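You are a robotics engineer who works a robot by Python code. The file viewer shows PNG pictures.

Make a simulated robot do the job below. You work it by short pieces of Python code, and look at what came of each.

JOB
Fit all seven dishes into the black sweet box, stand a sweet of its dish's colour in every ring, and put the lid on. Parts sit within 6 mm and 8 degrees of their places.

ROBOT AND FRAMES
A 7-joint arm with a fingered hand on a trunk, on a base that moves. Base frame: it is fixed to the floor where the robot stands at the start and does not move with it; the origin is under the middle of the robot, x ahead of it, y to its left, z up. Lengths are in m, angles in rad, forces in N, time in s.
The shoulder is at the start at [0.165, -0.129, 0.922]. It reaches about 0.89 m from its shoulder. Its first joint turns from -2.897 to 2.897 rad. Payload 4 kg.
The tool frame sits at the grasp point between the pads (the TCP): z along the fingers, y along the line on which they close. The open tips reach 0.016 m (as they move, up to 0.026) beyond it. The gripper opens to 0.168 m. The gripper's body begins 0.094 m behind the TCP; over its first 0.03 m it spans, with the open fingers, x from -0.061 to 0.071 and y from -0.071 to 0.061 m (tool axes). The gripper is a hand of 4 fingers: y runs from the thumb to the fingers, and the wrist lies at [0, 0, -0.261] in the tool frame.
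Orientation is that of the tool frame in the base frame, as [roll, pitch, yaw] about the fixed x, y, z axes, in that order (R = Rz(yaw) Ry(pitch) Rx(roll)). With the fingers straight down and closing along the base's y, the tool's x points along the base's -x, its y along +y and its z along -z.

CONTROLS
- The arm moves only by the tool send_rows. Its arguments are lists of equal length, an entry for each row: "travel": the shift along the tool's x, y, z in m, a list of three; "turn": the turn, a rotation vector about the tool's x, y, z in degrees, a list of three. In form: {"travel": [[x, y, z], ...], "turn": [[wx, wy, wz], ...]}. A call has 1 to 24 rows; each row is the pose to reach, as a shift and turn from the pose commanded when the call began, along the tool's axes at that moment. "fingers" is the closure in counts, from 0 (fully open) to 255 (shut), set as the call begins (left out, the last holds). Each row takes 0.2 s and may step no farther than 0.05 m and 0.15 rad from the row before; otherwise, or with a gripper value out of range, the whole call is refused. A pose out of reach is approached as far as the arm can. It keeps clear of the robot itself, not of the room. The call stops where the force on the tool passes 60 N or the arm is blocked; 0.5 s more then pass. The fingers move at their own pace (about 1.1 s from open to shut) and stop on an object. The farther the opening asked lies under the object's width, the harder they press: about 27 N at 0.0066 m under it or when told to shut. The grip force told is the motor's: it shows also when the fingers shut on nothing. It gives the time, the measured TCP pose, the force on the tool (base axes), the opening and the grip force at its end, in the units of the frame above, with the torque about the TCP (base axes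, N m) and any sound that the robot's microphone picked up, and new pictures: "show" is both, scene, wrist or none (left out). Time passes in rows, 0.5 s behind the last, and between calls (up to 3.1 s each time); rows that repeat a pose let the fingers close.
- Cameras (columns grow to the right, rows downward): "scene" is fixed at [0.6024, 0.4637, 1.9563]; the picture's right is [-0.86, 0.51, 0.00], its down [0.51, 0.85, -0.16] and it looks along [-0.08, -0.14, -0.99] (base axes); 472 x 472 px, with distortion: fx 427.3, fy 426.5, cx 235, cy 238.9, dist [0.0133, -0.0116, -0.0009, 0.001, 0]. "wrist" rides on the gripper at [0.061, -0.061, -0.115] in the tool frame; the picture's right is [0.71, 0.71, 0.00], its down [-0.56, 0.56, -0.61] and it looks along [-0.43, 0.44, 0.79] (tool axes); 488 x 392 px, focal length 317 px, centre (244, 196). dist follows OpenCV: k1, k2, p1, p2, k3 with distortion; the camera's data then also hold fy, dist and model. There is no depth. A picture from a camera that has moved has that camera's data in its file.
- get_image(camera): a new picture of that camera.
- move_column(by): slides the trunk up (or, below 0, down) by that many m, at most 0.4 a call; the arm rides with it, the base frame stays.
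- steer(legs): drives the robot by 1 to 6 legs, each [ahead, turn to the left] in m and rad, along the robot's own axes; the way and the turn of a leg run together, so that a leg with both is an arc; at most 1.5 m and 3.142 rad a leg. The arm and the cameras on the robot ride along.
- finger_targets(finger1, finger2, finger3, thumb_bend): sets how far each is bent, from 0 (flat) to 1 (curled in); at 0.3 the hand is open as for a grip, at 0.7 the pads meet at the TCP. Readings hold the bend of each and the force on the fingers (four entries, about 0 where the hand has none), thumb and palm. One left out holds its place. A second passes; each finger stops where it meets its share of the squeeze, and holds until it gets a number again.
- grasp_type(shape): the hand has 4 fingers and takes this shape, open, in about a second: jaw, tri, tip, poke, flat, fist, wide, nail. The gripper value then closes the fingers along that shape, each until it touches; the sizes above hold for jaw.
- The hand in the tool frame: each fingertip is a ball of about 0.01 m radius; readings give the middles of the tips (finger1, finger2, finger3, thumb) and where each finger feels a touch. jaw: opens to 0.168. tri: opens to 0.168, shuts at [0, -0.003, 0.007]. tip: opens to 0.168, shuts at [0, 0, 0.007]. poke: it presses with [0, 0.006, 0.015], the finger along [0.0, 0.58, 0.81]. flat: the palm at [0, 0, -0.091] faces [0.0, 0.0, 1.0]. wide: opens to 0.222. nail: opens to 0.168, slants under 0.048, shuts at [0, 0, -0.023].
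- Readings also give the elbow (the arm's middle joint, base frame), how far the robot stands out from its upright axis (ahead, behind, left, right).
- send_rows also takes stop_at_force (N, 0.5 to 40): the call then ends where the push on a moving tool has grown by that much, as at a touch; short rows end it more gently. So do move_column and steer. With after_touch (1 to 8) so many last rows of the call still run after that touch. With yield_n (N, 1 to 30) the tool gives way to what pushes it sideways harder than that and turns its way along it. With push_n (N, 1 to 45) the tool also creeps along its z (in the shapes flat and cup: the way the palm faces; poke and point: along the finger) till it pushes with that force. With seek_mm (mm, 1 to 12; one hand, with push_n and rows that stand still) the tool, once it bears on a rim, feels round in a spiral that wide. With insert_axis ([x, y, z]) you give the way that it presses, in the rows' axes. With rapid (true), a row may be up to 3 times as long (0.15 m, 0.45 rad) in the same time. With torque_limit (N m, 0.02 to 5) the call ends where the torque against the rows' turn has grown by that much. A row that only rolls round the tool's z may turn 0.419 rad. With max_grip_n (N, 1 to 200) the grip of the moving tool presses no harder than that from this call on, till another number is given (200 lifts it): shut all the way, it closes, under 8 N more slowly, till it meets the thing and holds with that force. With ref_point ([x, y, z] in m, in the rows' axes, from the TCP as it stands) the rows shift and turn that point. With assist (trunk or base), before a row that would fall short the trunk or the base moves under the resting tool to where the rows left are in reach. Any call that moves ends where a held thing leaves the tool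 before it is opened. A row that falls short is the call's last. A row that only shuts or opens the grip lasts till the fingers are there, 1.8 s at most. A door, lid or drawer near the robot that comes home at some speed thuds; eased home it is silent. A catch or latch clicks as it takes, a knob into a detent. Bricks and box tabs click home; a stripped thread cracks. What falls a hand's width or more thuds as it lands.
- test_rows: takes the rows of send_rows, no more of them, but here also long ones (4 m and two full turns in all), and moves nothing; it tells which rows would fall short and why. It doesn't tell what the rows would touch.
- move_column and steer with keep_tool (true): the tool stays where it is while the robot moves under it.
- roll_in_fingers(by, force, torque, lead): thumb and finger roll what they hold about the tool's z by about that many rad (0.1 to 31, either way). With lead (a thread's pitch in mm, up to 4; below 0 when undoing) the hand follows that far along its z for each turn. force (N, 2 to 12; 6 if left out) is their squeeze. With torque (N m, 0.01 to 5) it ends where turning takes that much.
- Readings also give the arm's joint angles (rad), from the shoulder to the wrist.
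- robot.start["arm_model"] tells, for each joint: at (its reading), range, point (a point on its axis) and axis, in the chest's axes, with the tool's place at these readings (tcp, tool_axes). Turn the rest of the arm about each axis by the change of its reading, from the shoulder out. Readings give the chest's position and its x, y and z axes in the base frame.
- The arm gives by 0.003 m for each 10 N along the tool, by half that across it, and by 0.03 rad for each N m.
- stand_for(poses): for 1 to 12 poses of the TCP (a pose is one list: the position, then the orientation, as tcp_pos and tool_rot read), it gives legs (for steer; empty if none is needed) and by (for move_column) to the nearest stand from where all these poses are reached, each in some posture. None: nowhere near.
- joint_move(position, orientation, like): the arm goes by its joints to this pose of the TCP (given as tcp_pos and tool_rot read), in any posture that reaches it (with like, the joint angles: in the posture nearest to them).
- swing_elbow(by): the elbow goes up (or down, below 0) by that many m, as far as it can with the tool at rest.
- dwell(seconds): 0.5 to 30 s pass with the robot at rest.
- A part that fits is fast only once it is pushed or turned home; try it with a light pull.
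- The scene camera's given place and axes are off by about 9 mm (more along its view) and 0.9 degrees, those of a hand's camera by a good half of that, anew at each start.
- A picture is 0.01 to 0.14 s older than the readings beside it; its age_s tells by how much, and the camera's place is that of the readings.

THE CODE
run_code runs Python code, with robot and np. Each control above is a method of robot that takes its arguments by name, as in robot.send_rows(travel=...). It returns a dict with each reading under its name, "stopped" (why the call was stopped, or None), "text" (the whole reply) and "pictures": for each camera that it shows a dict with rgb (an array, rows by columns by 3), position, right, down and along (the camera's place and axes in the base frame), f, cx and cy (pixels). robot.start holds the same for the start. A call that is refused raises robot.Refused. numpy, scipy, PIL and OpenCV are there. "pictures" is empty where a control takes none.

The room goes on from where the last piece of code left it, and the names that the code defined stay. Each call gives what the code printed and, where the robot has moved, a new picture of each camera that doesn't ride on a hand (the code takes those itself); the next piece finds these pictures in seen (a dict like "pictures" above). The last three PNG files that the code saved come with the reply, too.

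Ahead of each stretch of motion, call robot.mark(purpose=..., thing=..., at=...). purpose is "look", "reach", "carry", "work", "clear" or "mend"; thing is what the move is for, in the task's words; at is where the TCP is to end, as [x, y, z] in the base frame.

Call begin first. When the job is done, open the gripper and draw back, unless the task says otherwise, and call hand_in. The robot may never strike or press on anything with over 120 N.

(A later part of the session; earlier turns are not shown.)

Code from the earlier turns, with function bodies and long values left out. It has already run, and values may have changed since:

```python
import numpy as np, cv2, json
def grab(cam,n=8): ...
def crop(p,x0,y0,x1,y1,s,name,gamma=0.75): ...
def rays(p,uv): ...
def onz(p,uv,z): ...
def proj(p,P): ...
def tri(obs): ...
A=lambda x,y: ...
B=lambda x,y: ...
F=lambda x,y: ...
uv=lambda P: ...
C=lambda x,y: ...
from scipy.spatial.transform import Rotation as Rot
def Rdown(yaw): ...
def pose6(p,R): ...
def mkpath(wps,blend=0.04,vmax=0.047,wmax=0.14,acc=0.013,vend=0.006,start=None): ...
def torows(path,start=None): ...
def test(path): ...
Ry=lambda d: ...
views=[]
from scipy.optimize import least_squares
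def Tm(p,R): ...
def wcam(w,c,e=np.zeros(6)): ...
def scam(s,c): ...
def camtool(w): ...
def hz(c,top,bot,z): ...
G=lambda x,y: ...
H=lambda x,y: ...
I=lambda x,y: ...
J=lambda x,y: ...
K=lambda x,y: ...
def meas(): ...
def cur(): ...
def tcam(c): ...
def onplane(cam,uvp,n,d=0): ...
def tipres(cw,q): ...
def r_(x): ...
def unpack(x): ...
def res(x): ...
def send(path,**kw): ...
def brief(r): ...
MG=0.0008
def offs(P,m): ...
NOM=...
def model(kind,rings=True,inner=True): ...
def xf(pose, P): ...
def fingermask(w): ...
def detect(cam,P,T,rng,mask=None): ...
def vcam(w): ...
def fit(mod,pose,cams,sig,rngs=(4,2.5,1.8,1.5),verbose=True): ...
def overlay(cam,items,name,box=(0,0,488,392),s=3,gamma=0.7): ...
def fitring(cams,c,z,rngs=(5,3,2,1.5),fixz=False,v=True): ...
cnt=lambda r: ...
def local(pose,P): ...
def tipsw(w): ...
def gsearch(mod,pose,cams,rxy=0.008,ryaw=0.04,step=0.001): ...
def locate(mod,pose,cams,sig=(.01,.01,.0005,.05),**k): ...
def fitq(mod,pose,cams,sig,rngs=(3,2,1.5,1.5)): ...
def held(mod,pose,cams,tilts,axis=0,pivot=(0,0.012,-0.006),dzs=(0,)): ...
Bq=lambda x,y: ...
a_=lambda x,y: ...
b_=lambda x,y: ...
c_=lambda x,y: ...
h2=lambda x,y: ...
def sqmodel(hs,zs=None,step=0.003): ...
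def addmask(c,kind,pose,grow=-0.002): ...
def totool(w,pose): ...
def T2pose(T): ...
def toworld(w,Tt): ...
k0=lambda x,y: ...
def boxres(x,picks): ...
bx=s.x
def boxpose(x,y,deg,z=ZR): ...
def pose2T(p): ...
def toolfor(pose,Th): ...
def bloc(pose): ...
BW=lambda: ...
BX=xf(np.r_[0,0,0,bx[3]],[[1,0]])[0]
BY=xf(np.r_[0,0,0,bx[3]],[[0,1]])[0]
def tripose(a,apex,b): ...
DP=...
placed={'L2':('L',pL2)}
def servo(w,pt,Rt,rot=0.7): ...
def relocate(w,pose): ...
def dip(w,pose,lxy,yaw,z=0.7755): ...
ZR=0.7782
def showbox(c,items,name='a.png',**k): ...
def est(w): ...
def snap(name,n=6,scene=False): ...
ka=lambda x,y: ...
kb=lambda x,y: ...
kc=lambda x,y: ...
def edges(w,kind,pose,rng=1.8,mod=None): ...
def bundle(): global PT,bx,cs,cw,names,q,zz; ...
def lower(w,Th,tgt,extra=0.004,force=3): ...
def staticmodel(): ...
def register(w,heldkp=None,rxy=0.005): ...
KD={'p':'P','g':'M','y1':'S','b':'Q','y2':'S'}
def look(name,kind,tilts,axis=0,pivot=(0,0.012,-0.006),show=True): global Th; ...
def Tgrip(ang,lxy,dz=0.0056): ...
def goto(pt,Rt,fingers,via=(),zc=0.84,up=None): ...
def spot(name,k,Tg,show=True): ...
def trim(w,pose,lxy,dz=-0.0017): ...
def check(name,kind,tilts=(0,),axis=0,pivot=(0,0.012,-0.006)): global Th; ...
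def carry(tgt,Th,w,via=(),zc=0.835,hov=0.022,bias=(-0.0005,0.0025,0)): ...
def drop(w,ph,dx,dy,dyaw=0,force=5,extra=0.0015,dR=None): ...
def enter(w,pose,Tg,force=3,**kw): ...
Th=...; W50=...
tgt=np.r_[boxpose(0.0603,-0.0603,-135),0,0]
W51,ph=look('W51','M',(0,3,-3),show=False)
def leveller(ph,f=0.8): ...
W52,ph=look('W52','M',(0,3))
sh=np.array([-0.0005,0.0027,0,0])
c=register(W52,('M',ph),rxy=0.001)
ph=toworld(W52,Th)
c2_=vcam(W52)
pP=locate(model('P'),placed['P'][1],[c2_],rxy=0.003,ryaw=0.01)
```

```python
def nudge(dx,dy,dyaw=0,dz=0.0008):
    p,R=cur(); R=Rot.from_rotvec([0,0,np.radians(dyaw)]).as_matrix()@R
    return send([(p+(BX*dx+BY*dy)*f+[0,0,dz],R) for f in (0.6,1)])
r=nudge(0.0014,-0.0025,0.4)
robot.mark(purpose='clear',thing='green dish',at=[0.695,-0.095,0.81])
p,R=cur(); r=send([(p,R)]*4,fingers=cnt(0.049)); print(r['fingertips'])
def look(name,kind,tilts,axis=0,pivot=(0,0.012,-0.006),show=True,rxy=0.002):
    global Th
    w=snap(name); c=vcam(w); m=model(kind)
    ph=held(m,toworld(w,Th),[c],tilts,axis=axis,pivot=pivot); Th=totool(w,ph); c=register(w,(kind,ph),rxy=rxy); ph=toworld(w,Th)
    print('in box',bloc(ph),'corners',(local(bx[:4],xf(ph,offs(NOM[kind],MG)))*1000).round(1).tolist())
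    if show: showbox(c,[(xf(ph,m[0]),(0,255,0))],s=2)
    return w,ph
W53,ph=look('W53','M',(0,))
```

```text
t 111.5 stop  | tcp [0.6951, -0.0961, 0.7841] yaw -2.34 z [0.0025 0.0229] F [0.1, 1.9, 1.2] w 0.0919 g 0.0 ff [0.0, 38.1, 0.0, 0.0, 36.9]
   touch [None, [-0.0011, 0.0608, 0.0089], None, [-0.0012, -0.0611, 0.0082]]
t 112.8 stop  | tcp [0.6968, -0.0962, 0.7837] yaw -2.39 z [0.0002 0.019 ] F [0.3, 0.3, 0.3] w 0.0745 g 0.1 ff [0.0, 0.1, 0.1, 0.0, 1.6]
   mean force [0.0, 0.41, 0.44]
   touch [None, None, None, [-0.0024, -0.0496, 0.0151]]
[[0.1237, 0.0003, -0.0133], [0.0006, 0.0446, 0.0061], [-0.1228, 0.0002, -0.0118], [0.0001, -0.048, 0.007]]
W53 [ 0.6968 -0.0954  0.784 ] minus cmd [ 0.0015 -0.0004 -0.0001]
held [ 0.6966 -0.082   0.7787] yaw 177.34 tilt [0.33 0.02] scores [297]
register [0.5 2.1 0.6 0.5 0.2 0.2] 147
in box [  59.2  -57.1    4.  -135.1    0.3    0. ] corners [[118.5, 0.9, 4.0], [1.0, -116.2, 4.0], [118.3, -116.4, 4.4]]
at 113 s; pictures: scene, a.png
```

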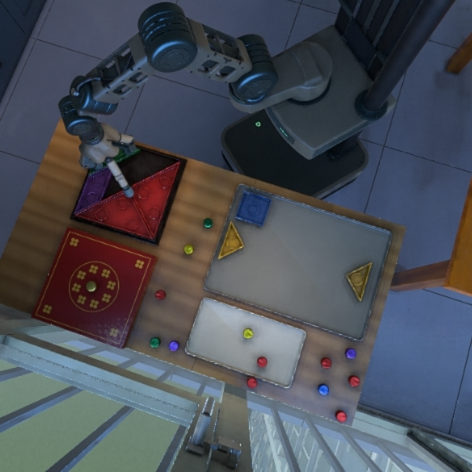

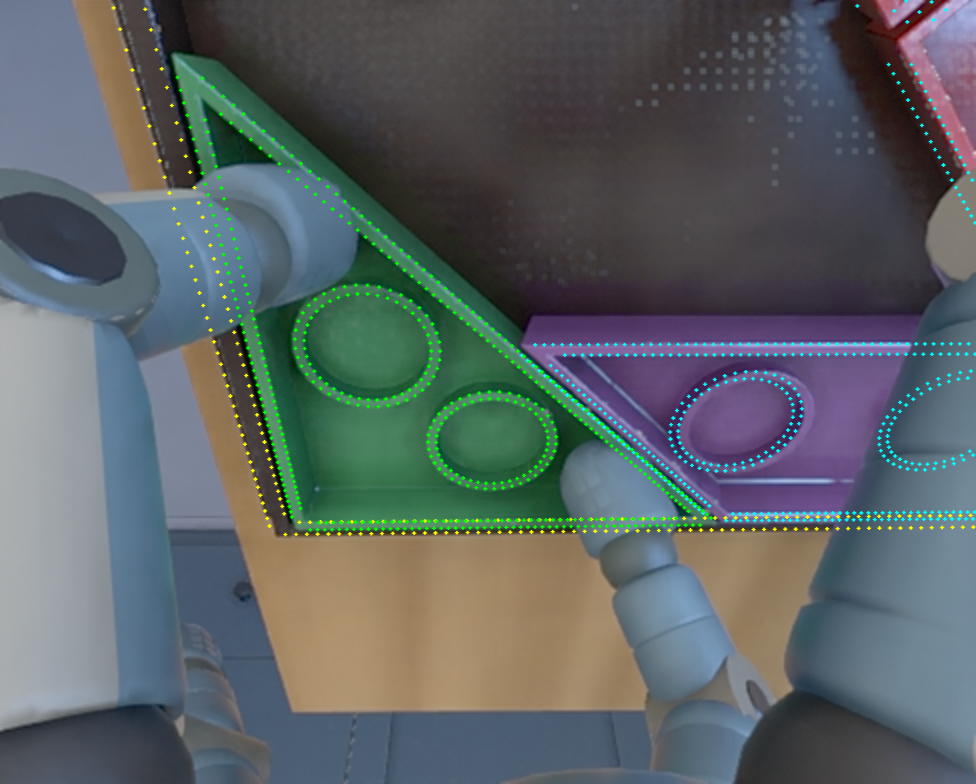

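```python
p,R=cur(); r=send([(p+[0,0,d],R) for d in (0.003,0.010,0.020)])
if r['stopped']: p,R=cur(); r=send([(p+[0,0,d],R) for d in (0.004,0.012,0.020)])
assert max(r['finger forces'])<1
Tg=Tgrip(0,(0,0.0143),0.0048); pt,Rt=toolfor(DP['y1'],Tg)
robot.mark(purpose='reach',thing='yellow dish',at=pt.tolist())
p,R=cur()
r=send(mkpath([(p+[-0.01,0.015,0.04],Ry(0)),((0.645,0.045,0.875),Ry(15))],blend=0.03))
W54=snap('W54',scene=True); placed['M']=('M',boxpose(0.0605,-0.0595,-135)); c=register(W54,rxy=0.002)
def refit(c,keys,rxy=0.003):
    for k in keys:
        kd,p_=placed[k]; p_=locate(model(kd),p_,[c],sig=(.01,.01,.0002,.05),rxy=rxy,ryaw=0.01); p_[2]=ZR; placed[k]=(kd,p_); print(k,bloc(p_))
refit(c,['M','P'])
showbox(c,[])
```

```text
t 114.1 stop  | tcp [0.6944, -0.0969, 0.8044] yaw -2.39 z [0.0002 0.019 ] F [-0.4, -0.8, 0.1] w 0.0784 g 0.1 ff [0.0, 0.0, 0.0, 0.0, 0.1]
t 115.9 stop  | tcp [0.6446, 0.0444, 0.8736] yaw 15.25 z [ 0.0004 -0.003 ] F [0.1, 1.6, 0.0] w 0.0784 g 0.2 ff [0.0, 0.1, 0.0, 0.0, 0.1]
W54 [0.6455 0.0453 0.8732] minus cmd [ 0.0005  0.0003 -0.0018]
register [-0.5  0.2 -0.3 -0.1 -0.   1. ] 2101
fit [ 0.6959 -0.0823  0.778 ] yaw -182.77 tilt [] n 263 med px 0.23
M [  60.1  -59.6    2.9 -135.2]
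fit [ 0.7808 -0.0439  0.7782] yaw -137.87 tilt [] n 465 med px 0.21
P [ 89.1  29.    2.9 -90.3]
at 116 s; pictures: scene, a.png
```

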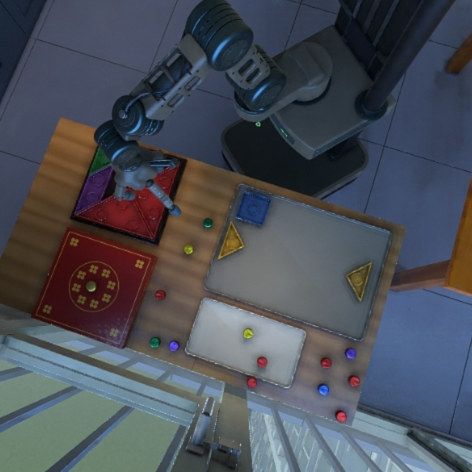

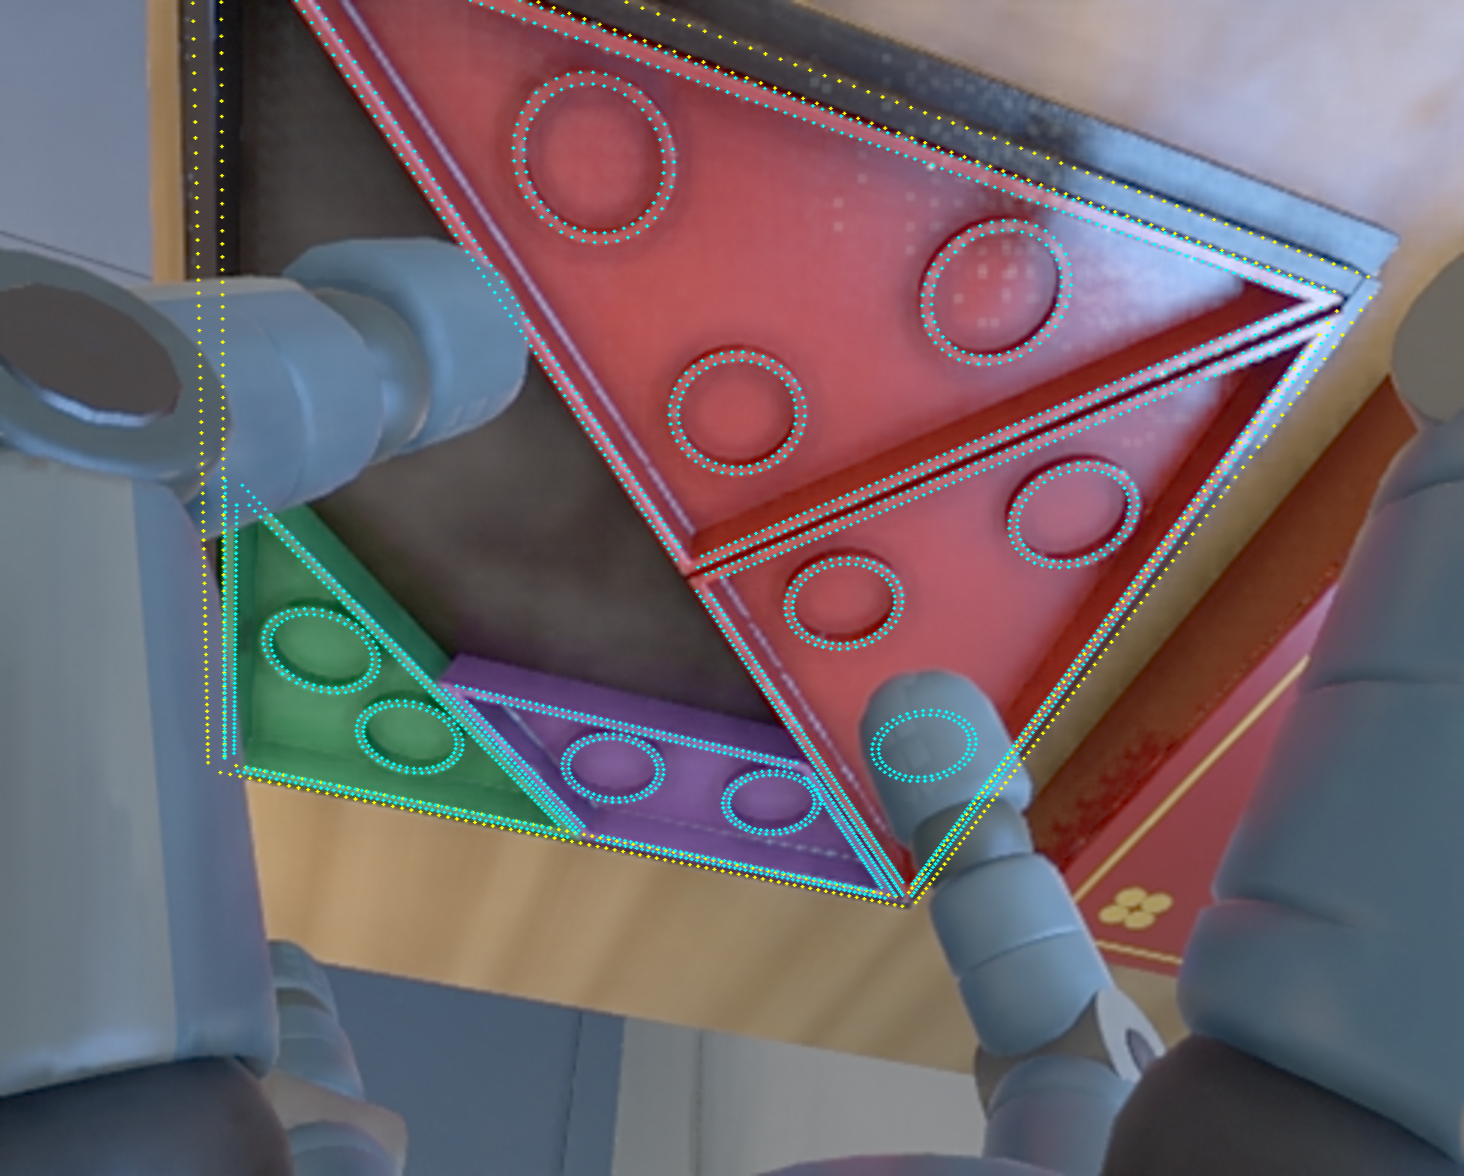

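```python
pc,_=servo(W54,pt+[0,0,0.025],Rt)
r=send(mkpath([(pc+[0.008,-0.015,0.035],Rt),(pc,Rt)],blend=0.03,acc=0.011),fingers=cnt(0.0245)); print(r['fingertips'])
W55=spot('W55','y1',Tg)
```

```text
t 118.3 stop  | tcp [0.5277, 0.2811, 0.802] yaw 41.21 z [ 0.0001 -0.0026] F [0.5, 0.2, 0.0] w 0.0291 g 0.1 ff [0.1, 0.0, 0.0, 0.0, 0.0]
[[0.1237, 0.0003, -0.0133], [0.0003, 0.0244, 0.0072], [-0.1244, 0.0001, -0.013], [-0.0002, -0.0235, 0.0067]]
W55 [0.5273 0.2825 0.8019] minus cmd [-0.0002  0.0011  0.0002]
fit [0.5369 0.2731 0.7716] yaw 40.82 tilt [] n 240 med px 0.24
tips in dish [[0.0233, 0.0139, 0.023], [-0.0246, 0.0131, 0.0237]]
at 118 s; pictures: scene, a.png
```

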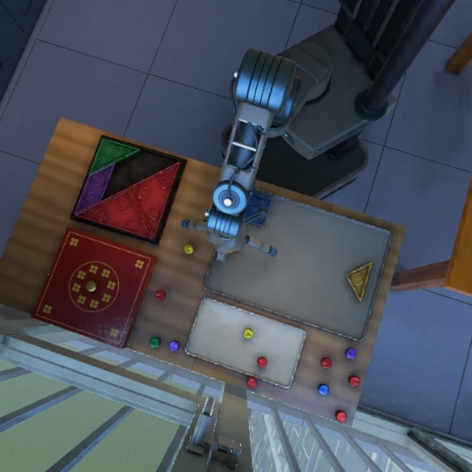

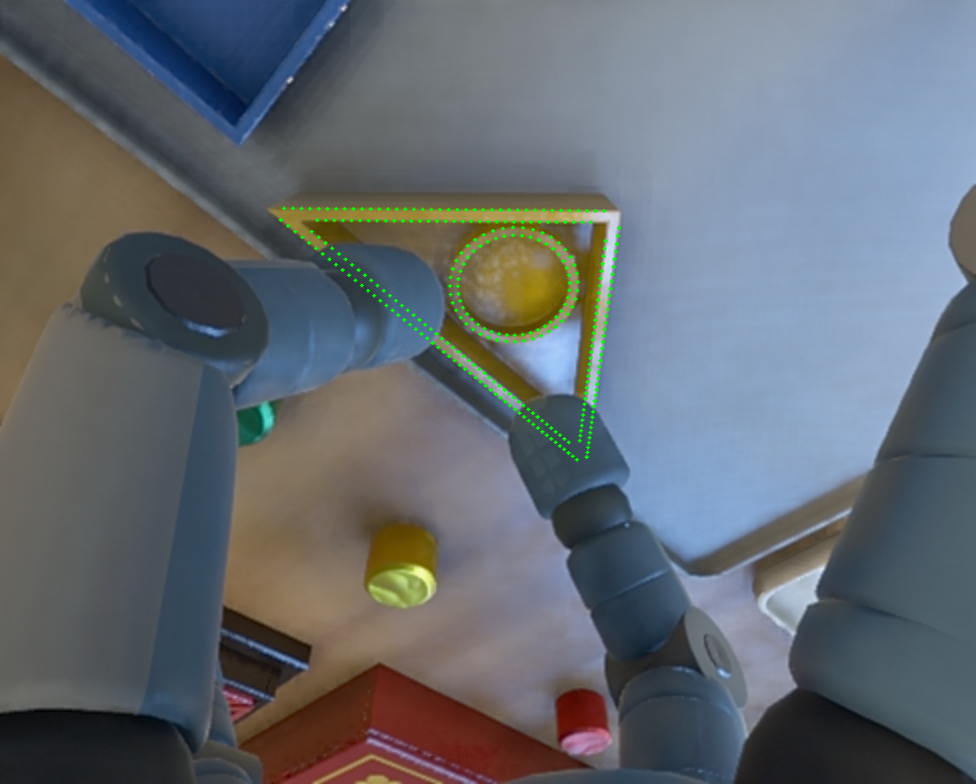

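```python
def fit(mod,pose,cams,sig,rngs=(4,2.5,1.8,1.5),verbose=True):
    P,T,tag=mod; pose=np.array(pose,float); p0=pose.copy(); sig=np.array(sig,float)
    for rng in rngs:
        dets=[detect(c,xf(pose,P),xf(pose,P+T)-xf(pose,P),rng,c.get('mask')) for c in cams]
        def f(x):
            d=np.concatenate([((proj(c,xf(x,P[ok]))-q_[ok])*n[ok]).sum(1)/0.5 for c,(q_,n,ok) in zip(cams,dets) if ok.any()])
            return np.r_[np.sign(d)*np.sqrt(np.log1p(d*d)),3*(x-p0)/sig]
        s=least_squares(f,pose,x_scale=sig); pose=s.x
    if verbose: print('fit',pose[:3],'yaw %.2f'%np.degrees(pose[3]),'tilt',np.degrees(pose[4:]).round(2),'n',len(s.fun),'med %.2f'%(np.median(abs(s.fun))*0.5))
    return pose
def spot(name,k,Tg,show=True,w=None):
    w=w or snap(name); c=vcam(w); m=model(KD[k]); p0=DP[k][:4].copy(); p0[2]=0.7700; DP[k]=locate(m,p0,[c],sig=(.01,.01,.0005,.05),rxy=0.005)
    print('tips in dish',local(DP[k],tipsw(w))[[1,3]].round(4).tolist())
    if show: overlay(c,[(xf(DP[k],m[0]),(0,255,0))],'a.png',s=2)
    return w
spot('','y1',Tg,w=W55)
r=enter(W55,DP['y1'],Tg)
W56=spot('W56','y1',Tg); print(r['fingertips'])
```

```text
fit [0.5374 0.2731 0.7706] yaw 40.79 tilt [] n 242 med 0.24
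tips in dish [[0.0229, 0.0141, 0.024], [-0.025, 0.0133, 0.0247]]
t 120.6 stop stopped in row 6: the force on the tool changed by as much as was asked; the commanded pose now lies on the row's line, as far along as the tool got | tcp [0.5295, 0.2825, 0.7752] yaw 40.69 z [0.0028 0.0038] F [0.4, -0.4, 1.1] w 0.0292 g 0.1 ff [0.1, 0.3, 0.1, 0.0, 0.4]
   touch [None, None, None, [-0.0001, -0.0255, 0.0175]]
W56 [0.5297 0.2838 0.7755] minus cmd [0.0015 0.001  0.0002]
fit [0.5373 0.2724 0.7701] yaw 40.59 tilt [] n 187 med 0.24
tips in dish [[0.0261, 0.014, -0.0018], [-0.0218, 0.0134, -0.0015]]
[[0.1237, 0.0003, -0.0133], [0.0003, 0.0244, 0.0072], [-0.1244, 0.0001, -0.013], [-0.0002, -0.0235, 0.0067]]
at 121 s; pictures: scene, a.png
```

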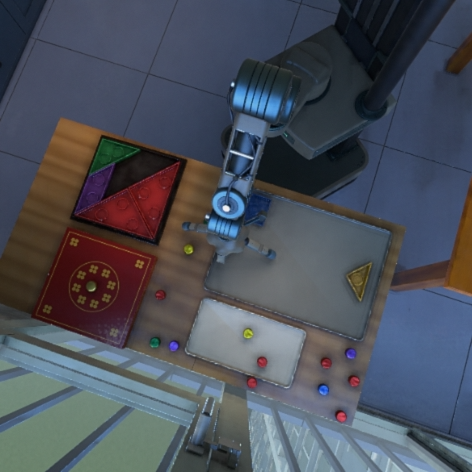

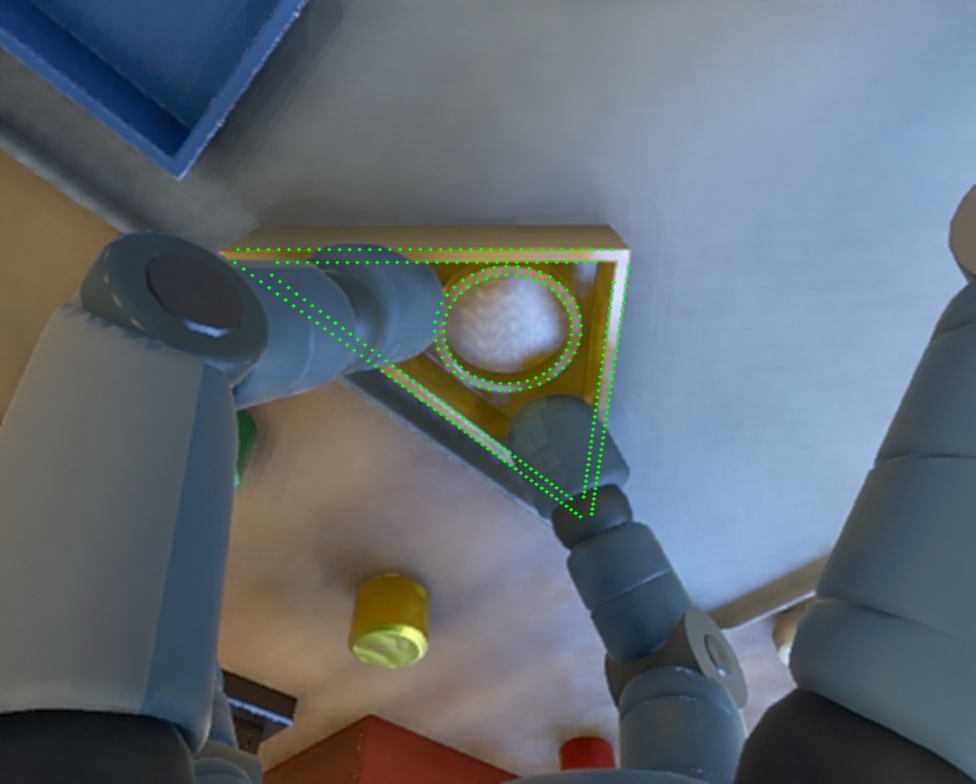

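```python
p,R=cur(); d=trim(W56,DP['y1'],(0,0.0127),-0.0011); print(d)
r=send([(p+d,R)]*3,fingers=cnt(0.0318)); print(r['fingertips'])
W57=spot('W57','y1',Tg)
if min(r['finger forces'][1],r['finger forces'][4])>2.5 and r['fingertips'][0][0]>0.12:
    robot.mark(purpose='carry',thing='yellow dish',at=[0.732,-0.033,0.785])
    Th=totool(W57,DP['y1'])
    p,R=cur(); r=send([(p+[0,0,d],R) for d in (0.002,0.006,0.012,0.018)]); print(r['fingertips'])
    W58,ph=check('W58','S',(0,3,-3))
```

```text
[-0.001  -0.0021  0.0005]
t 121.6 stop  | tcp [0.5274, 0.2796, 0.7767] yaw 40.58 z [0.0027 0.0023] F [0.1, -0.9, 1.0] w 0.0445 g 0.1 ff [0.0, 5.0, 0.0, 0.1, 4.7]
   mean force [-0.14, 0.18, 0.63]
   touch [None, [0.0018, 0.0342, 0.0058], None, [0.0014, -0.0362, 0.0056]]
[[0.1237, 0.0003, -0.0133], [0.0005, 0.028, 0.0053], [-0.1244, 0.0001, -0.013], [-0.001, -0.0308, 0.0056]]
W57 [0.527  0.2808 0.7761] minus cmd [-0.0003  0.0001  0.0004]
fit [0.533  0.2712 0.7704] yaw 40.58 tilt [] n 210 med 0.24
tips in dish [[0.0296, 0.0117, 0.0005], [-0.0292, 0.0102, -0.0]]
t 122.9 stop  | tcp [0.5276, 0.2798, 0.7937] yaw 40.69 z [0.0013 0.0024] F [0.4, 0.3, -0.5] w 0.0447 g 0.1 ff [0.1, 9.4, 0.0, 0.1, 9.1]
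   touch [None, [0.0003, 0.0345, 0.0093], None, [0.001, -0.0361, 0.008]]
[[0.1237, 0.0003, -0.0133], [0.0, 0.0299, 0.0057], [-0.1244, 0.0001, -0.013], [0.0001, -0.0302, 0.0057]]
W58 [0.527  0.2802 0.7936] minus cmd [-0.0002 -0.0005 -0.0002]
held [0.5334 0.2717 0.7866] yaw 40.85 tilt [-1.1  -0.05] scores [157, 156, 156]
tips in dish [[0.0307, 0.0105, 0.0015], [-0.0294, 0.0108, 0.0014]]
at 123 s; pictures: scene, a.png
```

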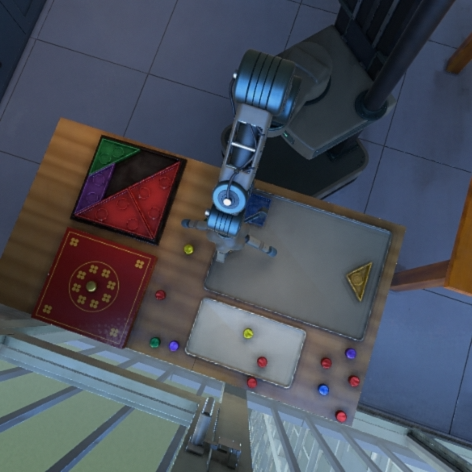

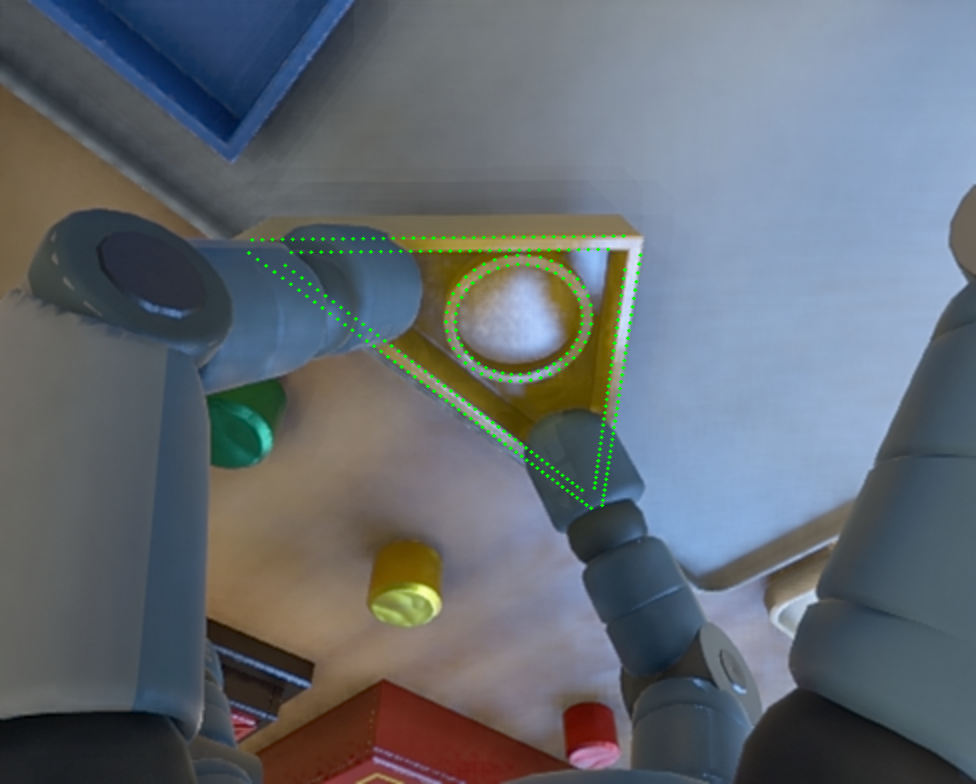

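```python
robot.mark(purpose='mend',thing='yellow dish',at=[0.527,0.28,0.773])
p,R=cur(); r=send([(p-[0,0,d],R) for d in (0.005,0.011,0.016,0.019,0.021,0.0225,0.024,0.024)],stop_at_force=14); print(r['fingertips'])
W59=spot('W59','y1',Tg)
```

```text
t 124.8 stop stopped in row 7: the force on the tool changed by as much as was asked; the commanded pose now lies on the row's line, as far along as the tool got | tcp [0.5279, 0.2804, 0.7773] yaw 40.69 z [0.0028 0.0038] F [-0.2, -0.2, 2.2] w 0.0445 g 0.1 ff [0.0, 14.9, 0.0, 0.0, 15.7]
   touch [None, [0.0015, 0.0348, 0.0093], None, [0.0016, -0.0361, 0.0083]]
[[0.1237, 0.0003, -0.0133], [0.0, 0.0299, 0.0057], [-0.1244, 0.0001, -0.013], [0.0001, -0.0302, 0.0057]]
W59 [0.5278 0.2813 0.7771] minus cmd [ 0.0005  0.0006 -0.0002]
fit [0.5337 0.273  0.7702] yaw 40.81 tilt [] n 213 med 0.24
tips in dish [[0.0309, 0.0101, 0.0014], [-0.0292, 0.0103, 0.0011]]
at 125 s; pictures: scene, a.png
```

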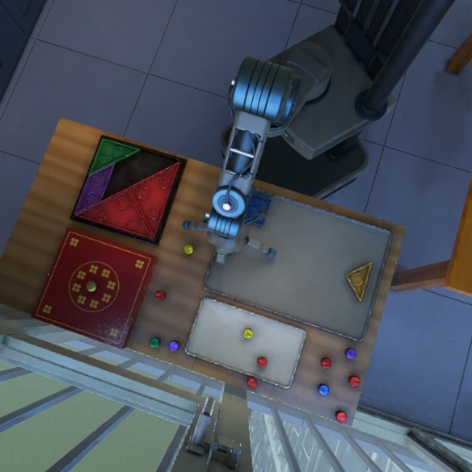

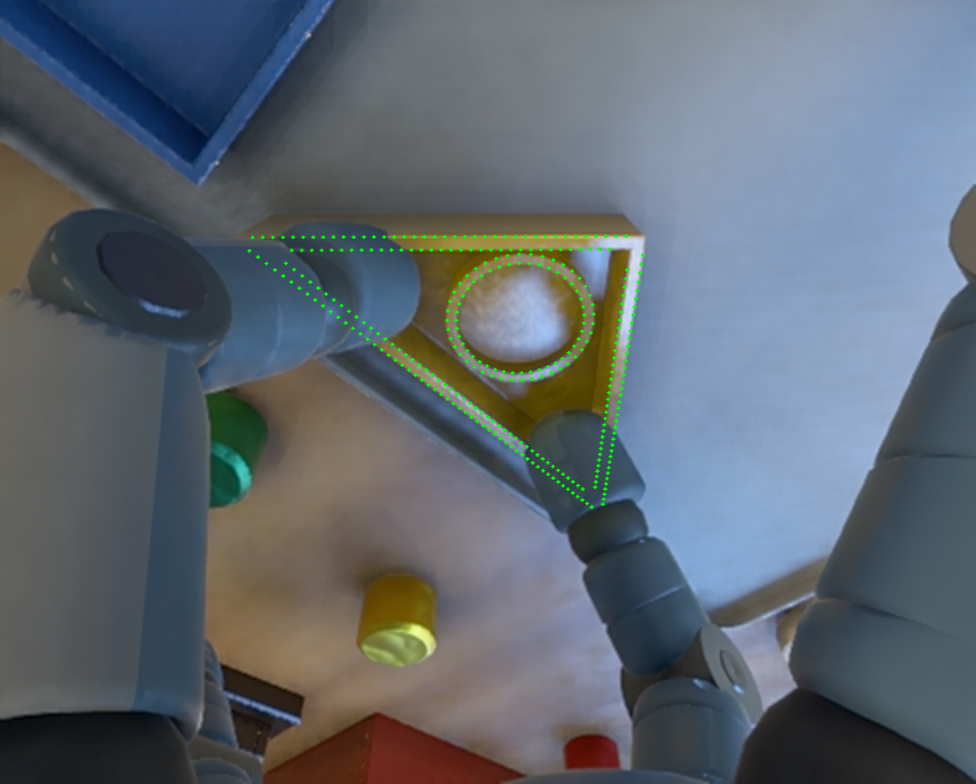

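```python
robot.mark(purpose='carry',thing='yellow dish',at=[0.732,-0.033,0.785])
Th=totool(W59,DP['y1'])
tgt=np.r_[boxpose(0.0592,0.0,90),0,0]
r=carry(tgt,Th,W59,zc=0.825,bias=(0,0,0))
W60,ph=look('W60','S',(0,3,-3,6))
```

```text
14 every row is in reach
fingertips at the last pose, as now bent (base frame): [[0.649, 0.057, 0.821],
t 128.2 stop  | tcp [0.733, -0.0349, 0.8078] yaw 42.35 z [0.0019 0.0003] F [0.2, -0.7, -0.9] w 0.0444 g 0.1 ff [0.1, 17.6, 0.1, 0.1, 18.4]
   touch [None, [0.0016, 0.0354, 0.0089], None, [0.0011, -0.037, 0.0083]]
W60 [ 0.7335 -0.0337  0.808 ] minus cmd [0.001  0.0001 0.0009]
held [ 0.7393 -0.0417  0.8004] yaw 42.48 tilt [ 2.1  -0.47] scores [162, 161, 161, 160]
register [-0.4  0.4 -0.1  0.6  0.6  1.3] 790
in box [58.9 -0.2 25.  90.1  2.1 -0.5] corners [[58.2, -58.3, 24.5], [58.0, 57.9, 25.5], [0.1, -0.3, 27.2]]
at 128 s; pictures: scene, a.png
```

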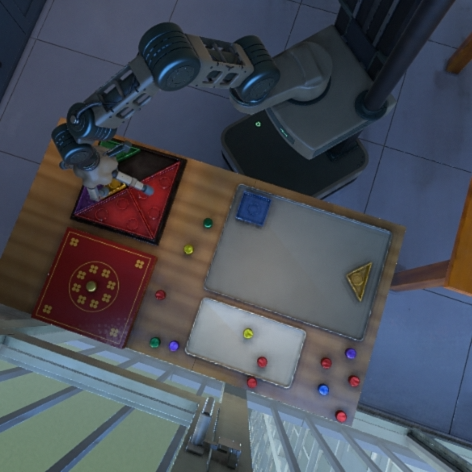

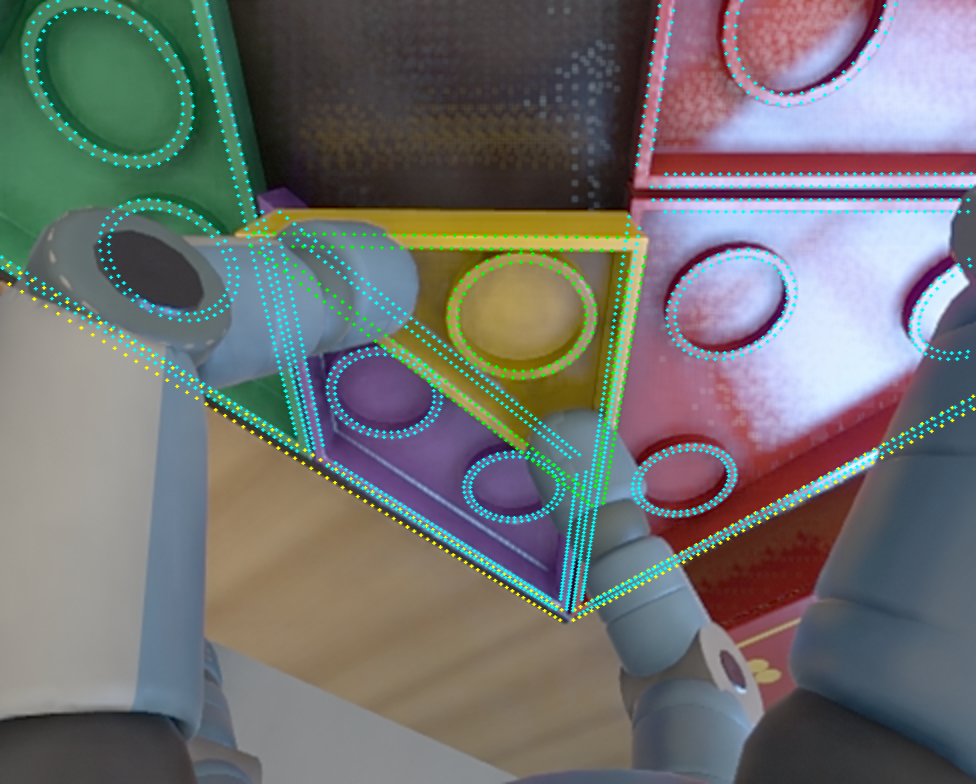

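```python
r=drop(W60,ph,0.0004,0.0004,extra=0.0015)
W61,ph=look('W61','S',(0,3,6))
```

```text
t 130.1 stop  | tcp [0.7358, -0.0354, 0.7862] yaw 42.41 z [ 0.0068 -0.0006] F [-1.2, 0.6, 4.6] w 0.0452 g 0.1 ff [0.0, 19.6, 0.0, 0.0, 21.7]
   touch [None, [0.0006, 0.0353, 0.0101], None, [0.0012, -0.0358, 0.0099]]
W61 [ 0.7352 -0.0342  0.7861] minus cmd [ 0.002  -0.0003  0.0026]
held [ 0.7416 -0.0416  0.7783] yaw 42.58 tilt [ 1.25 -0.46] scores [165, 163, 163]
register [-0.9  1.   0.1  0.6  1.9 -0. ] 787
in box [59.6  1.5  3.  90.1  1.3 -0.4] corners [[58.9, -56.5, 2.7], [58.7, 59.6, 3.5], [0.8, 1.4, 4.4]]
at 130 s; pictures: scene, a.png
```

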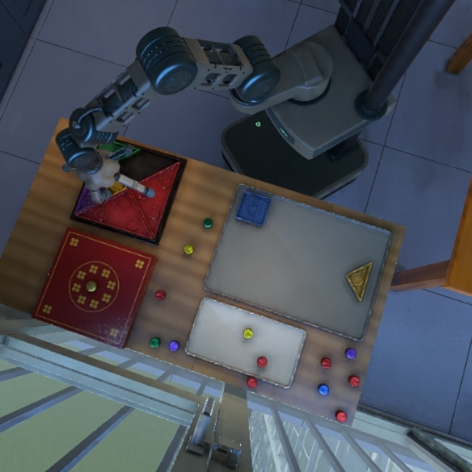

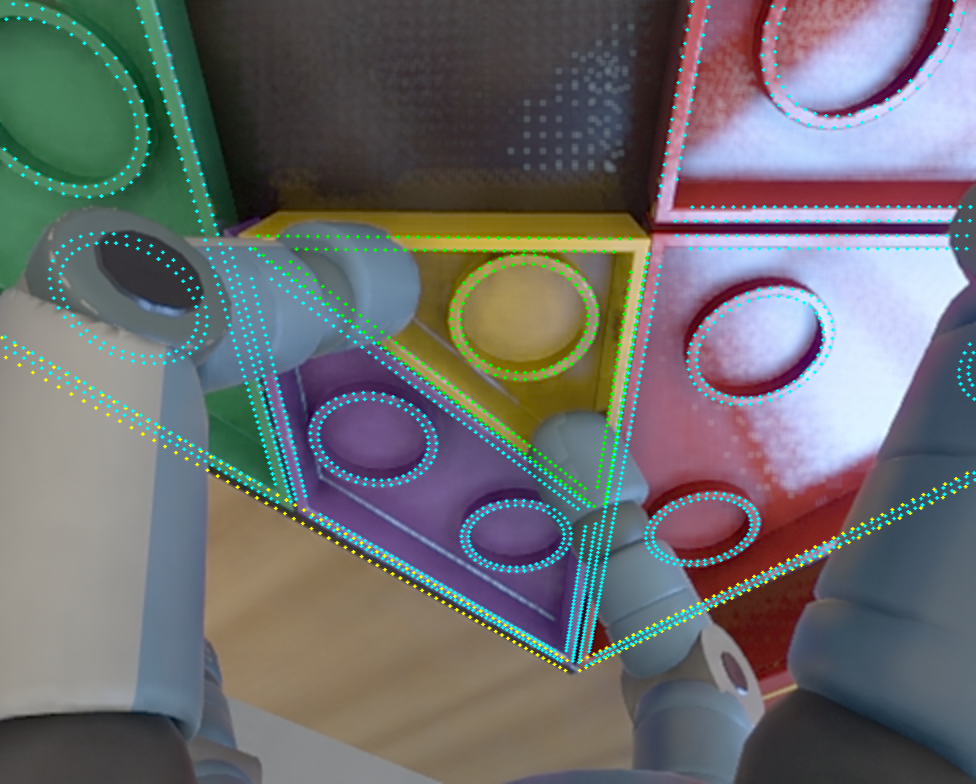

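```python
robot.mark(purpose='clear',thing='yellow dish',at=[0.735,-0.035,0.81])
p,R=cur(); r=send([(p+[0,0,0.0015],R)]*4,fingers=cnt(0.0255)); print(r['fingertips'])
W62,ph=look('W62','S',(0,))
placed['S2']=('S',np.r_[ph[:2],ZR,ph[3]])
if max(r['finger forces'])<2:
    p,R=cur(); r=send([(p+[0,0,d],R) for d in (0.003,0.010,0.020)])
```

```text
t 131.5 stop stopped in row 4: the held thing left the tool; the commanded pose is now the measured one | tcp [0.7329, -0.0338, 0.7842] yaw 42.30 z [0.0033 0.0003] F [-0.9, -0.2, 0.1] w 0.0318 g 0.1 ff [0.0, 0.0, 0.0, 0.1, 0.1]
   mean force [-0.34, 0.56, 1.06]
[[0.1237, 0.0003, -0.0133], [-0.0008, 0.0251, 0.0059], [-0.1244, 0.0001, -0.013], [-0.0006, -0.0245, 0.0058]]
W62 [ 0.7336 -0.0326  0.7845] minus cmd [0.0007 0.0012 0.0003]
held [ 0.7423 -0.0407  0.7781] yaw 42.61 tilt [ 0.28 -0.86] scores [156]
register [-0.5 -0.8  0.3  0.5  1.6  2.2] 734
in box [61.   1.8  3.  90.3  0.4 -0.8] corners [[60.5, -56.2, 2.1], [59.9, 59.9, 3.8], [2.1, 1.5, 3.3]]
t 132.5 stop  | tcp [0.7333, -0.0346, 0.8045] yaw 42.30 z [ 0.0053 -0.0005] F [-0.2, -1.0, 0.8] w 0.0326 g 0.2 ff [0.0, 0.0, 0.0, 0.0, 0.1]
at 132 s; pictures: scene, a.png
```

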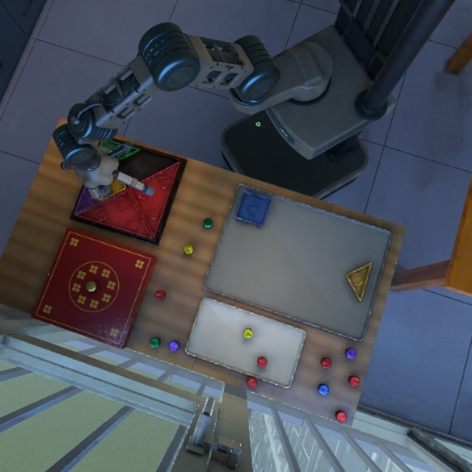

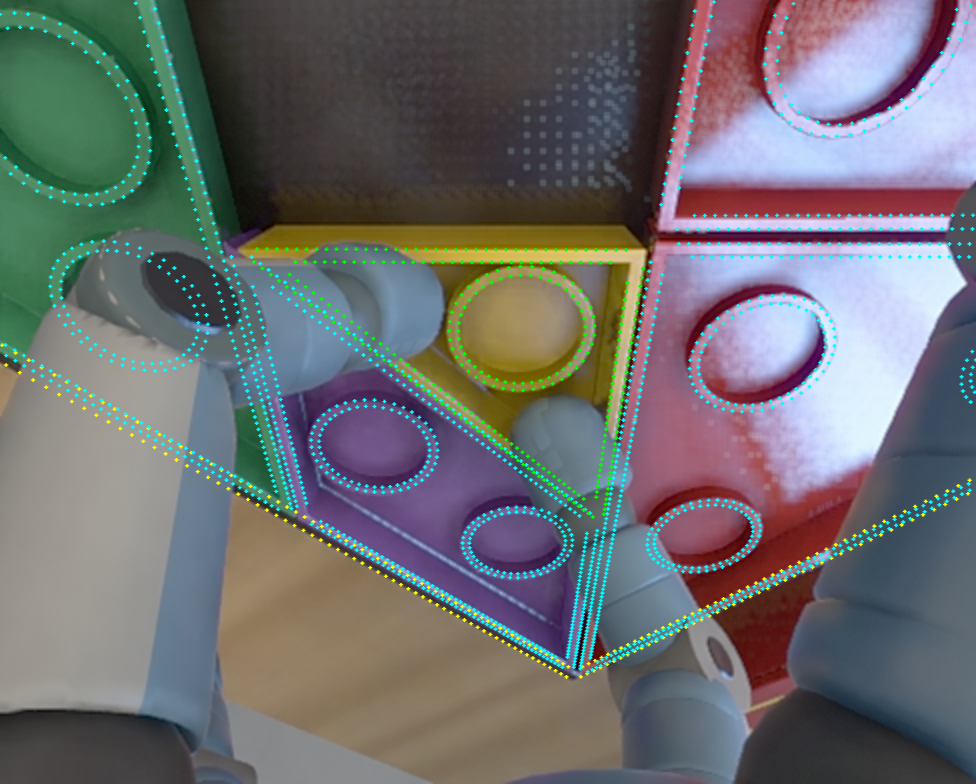

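```python
Tg=Tgrip(180,(0,0.0143),0.0045); pt,Rt=toolfor(DP['y2'],Tg)
robot.mark(purpose='reach',thing='yellow dish',at=pt.tolist())
r=send(goto(pt+[0,0,0.026],Rt,None,up=False,zc=0.835),fingers=cnt(0.0255))
W63=spot('W63','y2',Tg)
```

```text
21 every row is in reach
fingertips at the last pose, as now bent (base frame): [[0.188, 0.657, 0.812], [0.286, 0.577, 0.79
t 137.1 stop  | tcp [0.2663, 0.5644, 0.8005] yaw 39.55 z [ 0.0005 -0.0047] F [0.0, -0.4, -0.1] w 0.0326 g 0.0 ff [0.1, 0.0, 0.0, 0.0, 0.0]
W63 [0.2664 0.5649 0.7997] minus cmd [-0.0008  0.0023 -0.0006]
fit [0.2591 0.5746 0.7704] yaw -138.99 tilt [] n 232 med 0.23
tips in dish [[-0.0247, 0.0129, 0.023], [0.0254, 0.0121, 0.0236]]
at 137 s; pictures: scene, a.png
```

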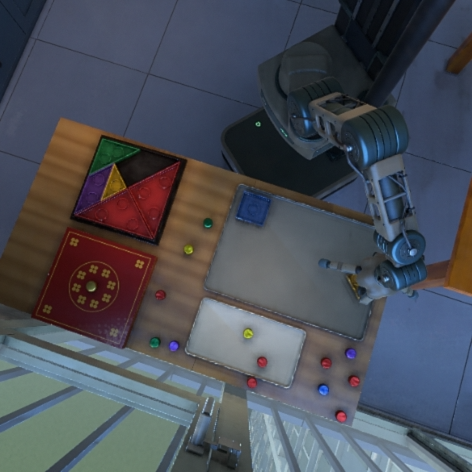

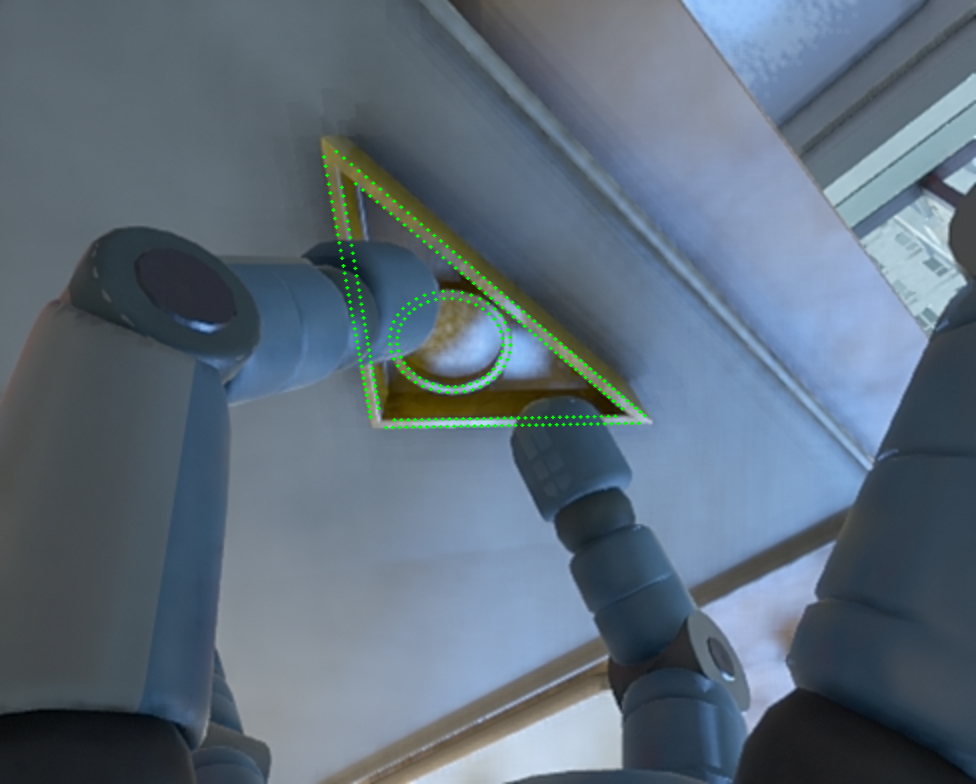

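```python
Tg=Tgrip(180,(0,0.014),0.0048)
r=enter(W63,DP['y2'],Tg)
W64=spot('W64','y2',Tg); print(r['fingertips'])
```

```text
t 138.7 stop  | tcp [0.2697, 0.5613, 0.7757] yaw 40.86 z [ 0.0014 -0.0041] F [0.4, 0.4, 2.4] w 0.0329 g 0.1 ff [0.1, 1.6, 0.0, 0.0, 0.7]
   touch [None, [0.001, 0.0255, 0.0159], None, [0.0034, -0.0264, 0.0171]]
W64 [0.2698 0.5618 0.7757] minus cmd [ 0.0008  0.0002 -0.    ]
fit [0.2598 0.5727 0.7705] yaw -138.23 tilt [] n 216 med 0.24
tips in dish [[-0.0248, 0.0155, -0.001], [0.0243, 0.015, -0.0006]]
[[0.1237, 0.0003, -0.0133], [-0.0003, 0.0246, 0.0061], [-0.1244, -0.0002, -0.0124], [-0.0006, -0.0245, 0.0058]]
at 139 s; pictures: scene, a.png
```

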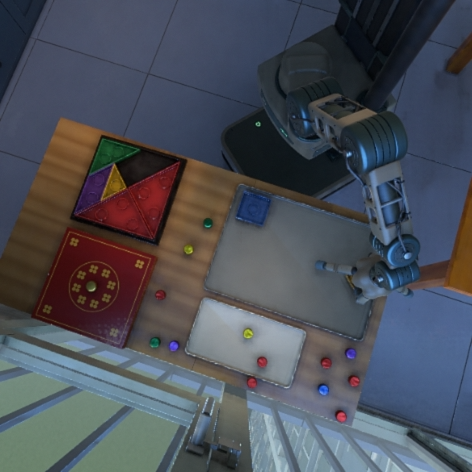

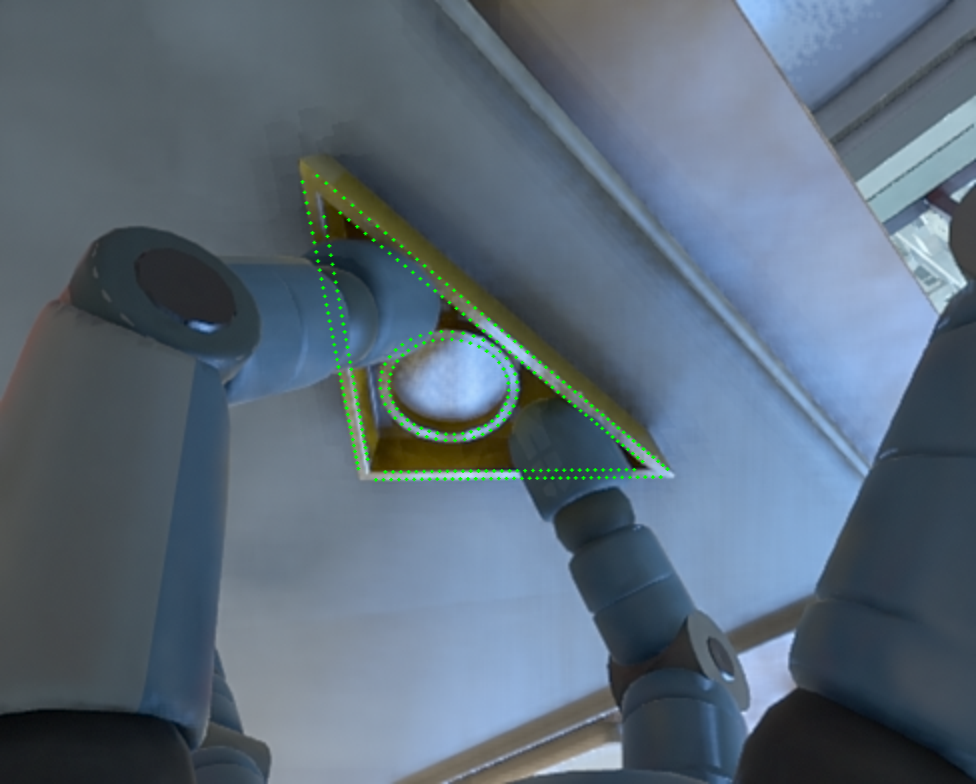

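```python
p,R=cur(); d=trim(W64,DP['y2'],(0,0.0130),-0.0003); print(d)
r=send([(p+d,R)]*3,fingers=cnt(0.0318)); print(r['fingertips'])
W65=spot('W65','y2',Tg)
if min(r['finger forces'][1],r['finger forces'][4])>2.5 and r['fingertips'][0][0]>0.12:
    robot.mark(purpose='carry',thing='yellow dish',at=[0.578,-0.027,0.785])
    Th=totool(W65,DP['y2'])
    p,R=cur(); r=send([(p+[0,0,d],R) for d in (0.002,0.006,0.012,0.018)]); print(r['fingertips'])
    W66,ph=check('W66','S',(0,3,-3))
```

```text
[-0.0017  0.0015  0.0005]
t 139.7 stop  | tcp [0.2663, 0.5637, 0.7754] yaw 40.86 z [ 0.0014 -0.0041] F [-0.5, 1.0, 3.0] w 0.0464 g 7.3 ff [0.0, 6.8, 0.1, 0.1, 7.8]
   mean force [0.24, 0.81, 2.22]
   touch [None, [-0.0019, 0.0346, 0.0053], None, [-0.0011, -0.0359, 0.0059]]
[[0.1237, 0.0003, -0.0133], [0.0002, 0.028, 0.0045], [-0.1244, -0.0002, -0.0124], [0.0003, -0.0303, 0.0045]]
W65 [0.267  0.5643 0.7751] minus cmd [-0.0003  0.0012 -0.0011]
fit [0.2584 0.5727 0.7703] yaw -138.76 tilt [] n 212 med 0.13
tips in dish [[-0.029, 0.0119, 0.0003], [0.0293, 0.0115, 0.0004]]
t 140.7 stop stopped in row 3: the held thing left the tool; the commanded pose is now the measured one | tcp [0.2674, 0.5626, 0.7781] yaw 40.86 z [ 0.0014 -0.0041] F [0.6, -1.0, 0.8] w 0.0441 g 0.0 ff [0.1, 2.1, 0.1, 0.0, 2.4]
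   touch [None, [-0.0003, 0.034, 0.0103], None, [-0.0006, -0.0354, 0.0102]]
[[0.1247, 0.0004, -0.012], [-0.0002, 0.0289, 0.0046], [-0.1227, 0.0008, -0.0118], [0.0002, -0.03, 0.0059]]
W66 [0.2677 0.5632 0.7783] minus cmd [0.0003 0.0006 0.0002]
held [0.2584 0.572  0.7709] yaw -139.14 tilt [-0.24 -0.4 ] scores [173, 172, 125]
tips in dish [[-0.0301, 0.0129, 0.003], [0.0288, 0.0126, 0.0014]]
at 141 s; pictures: scene, a.png
```

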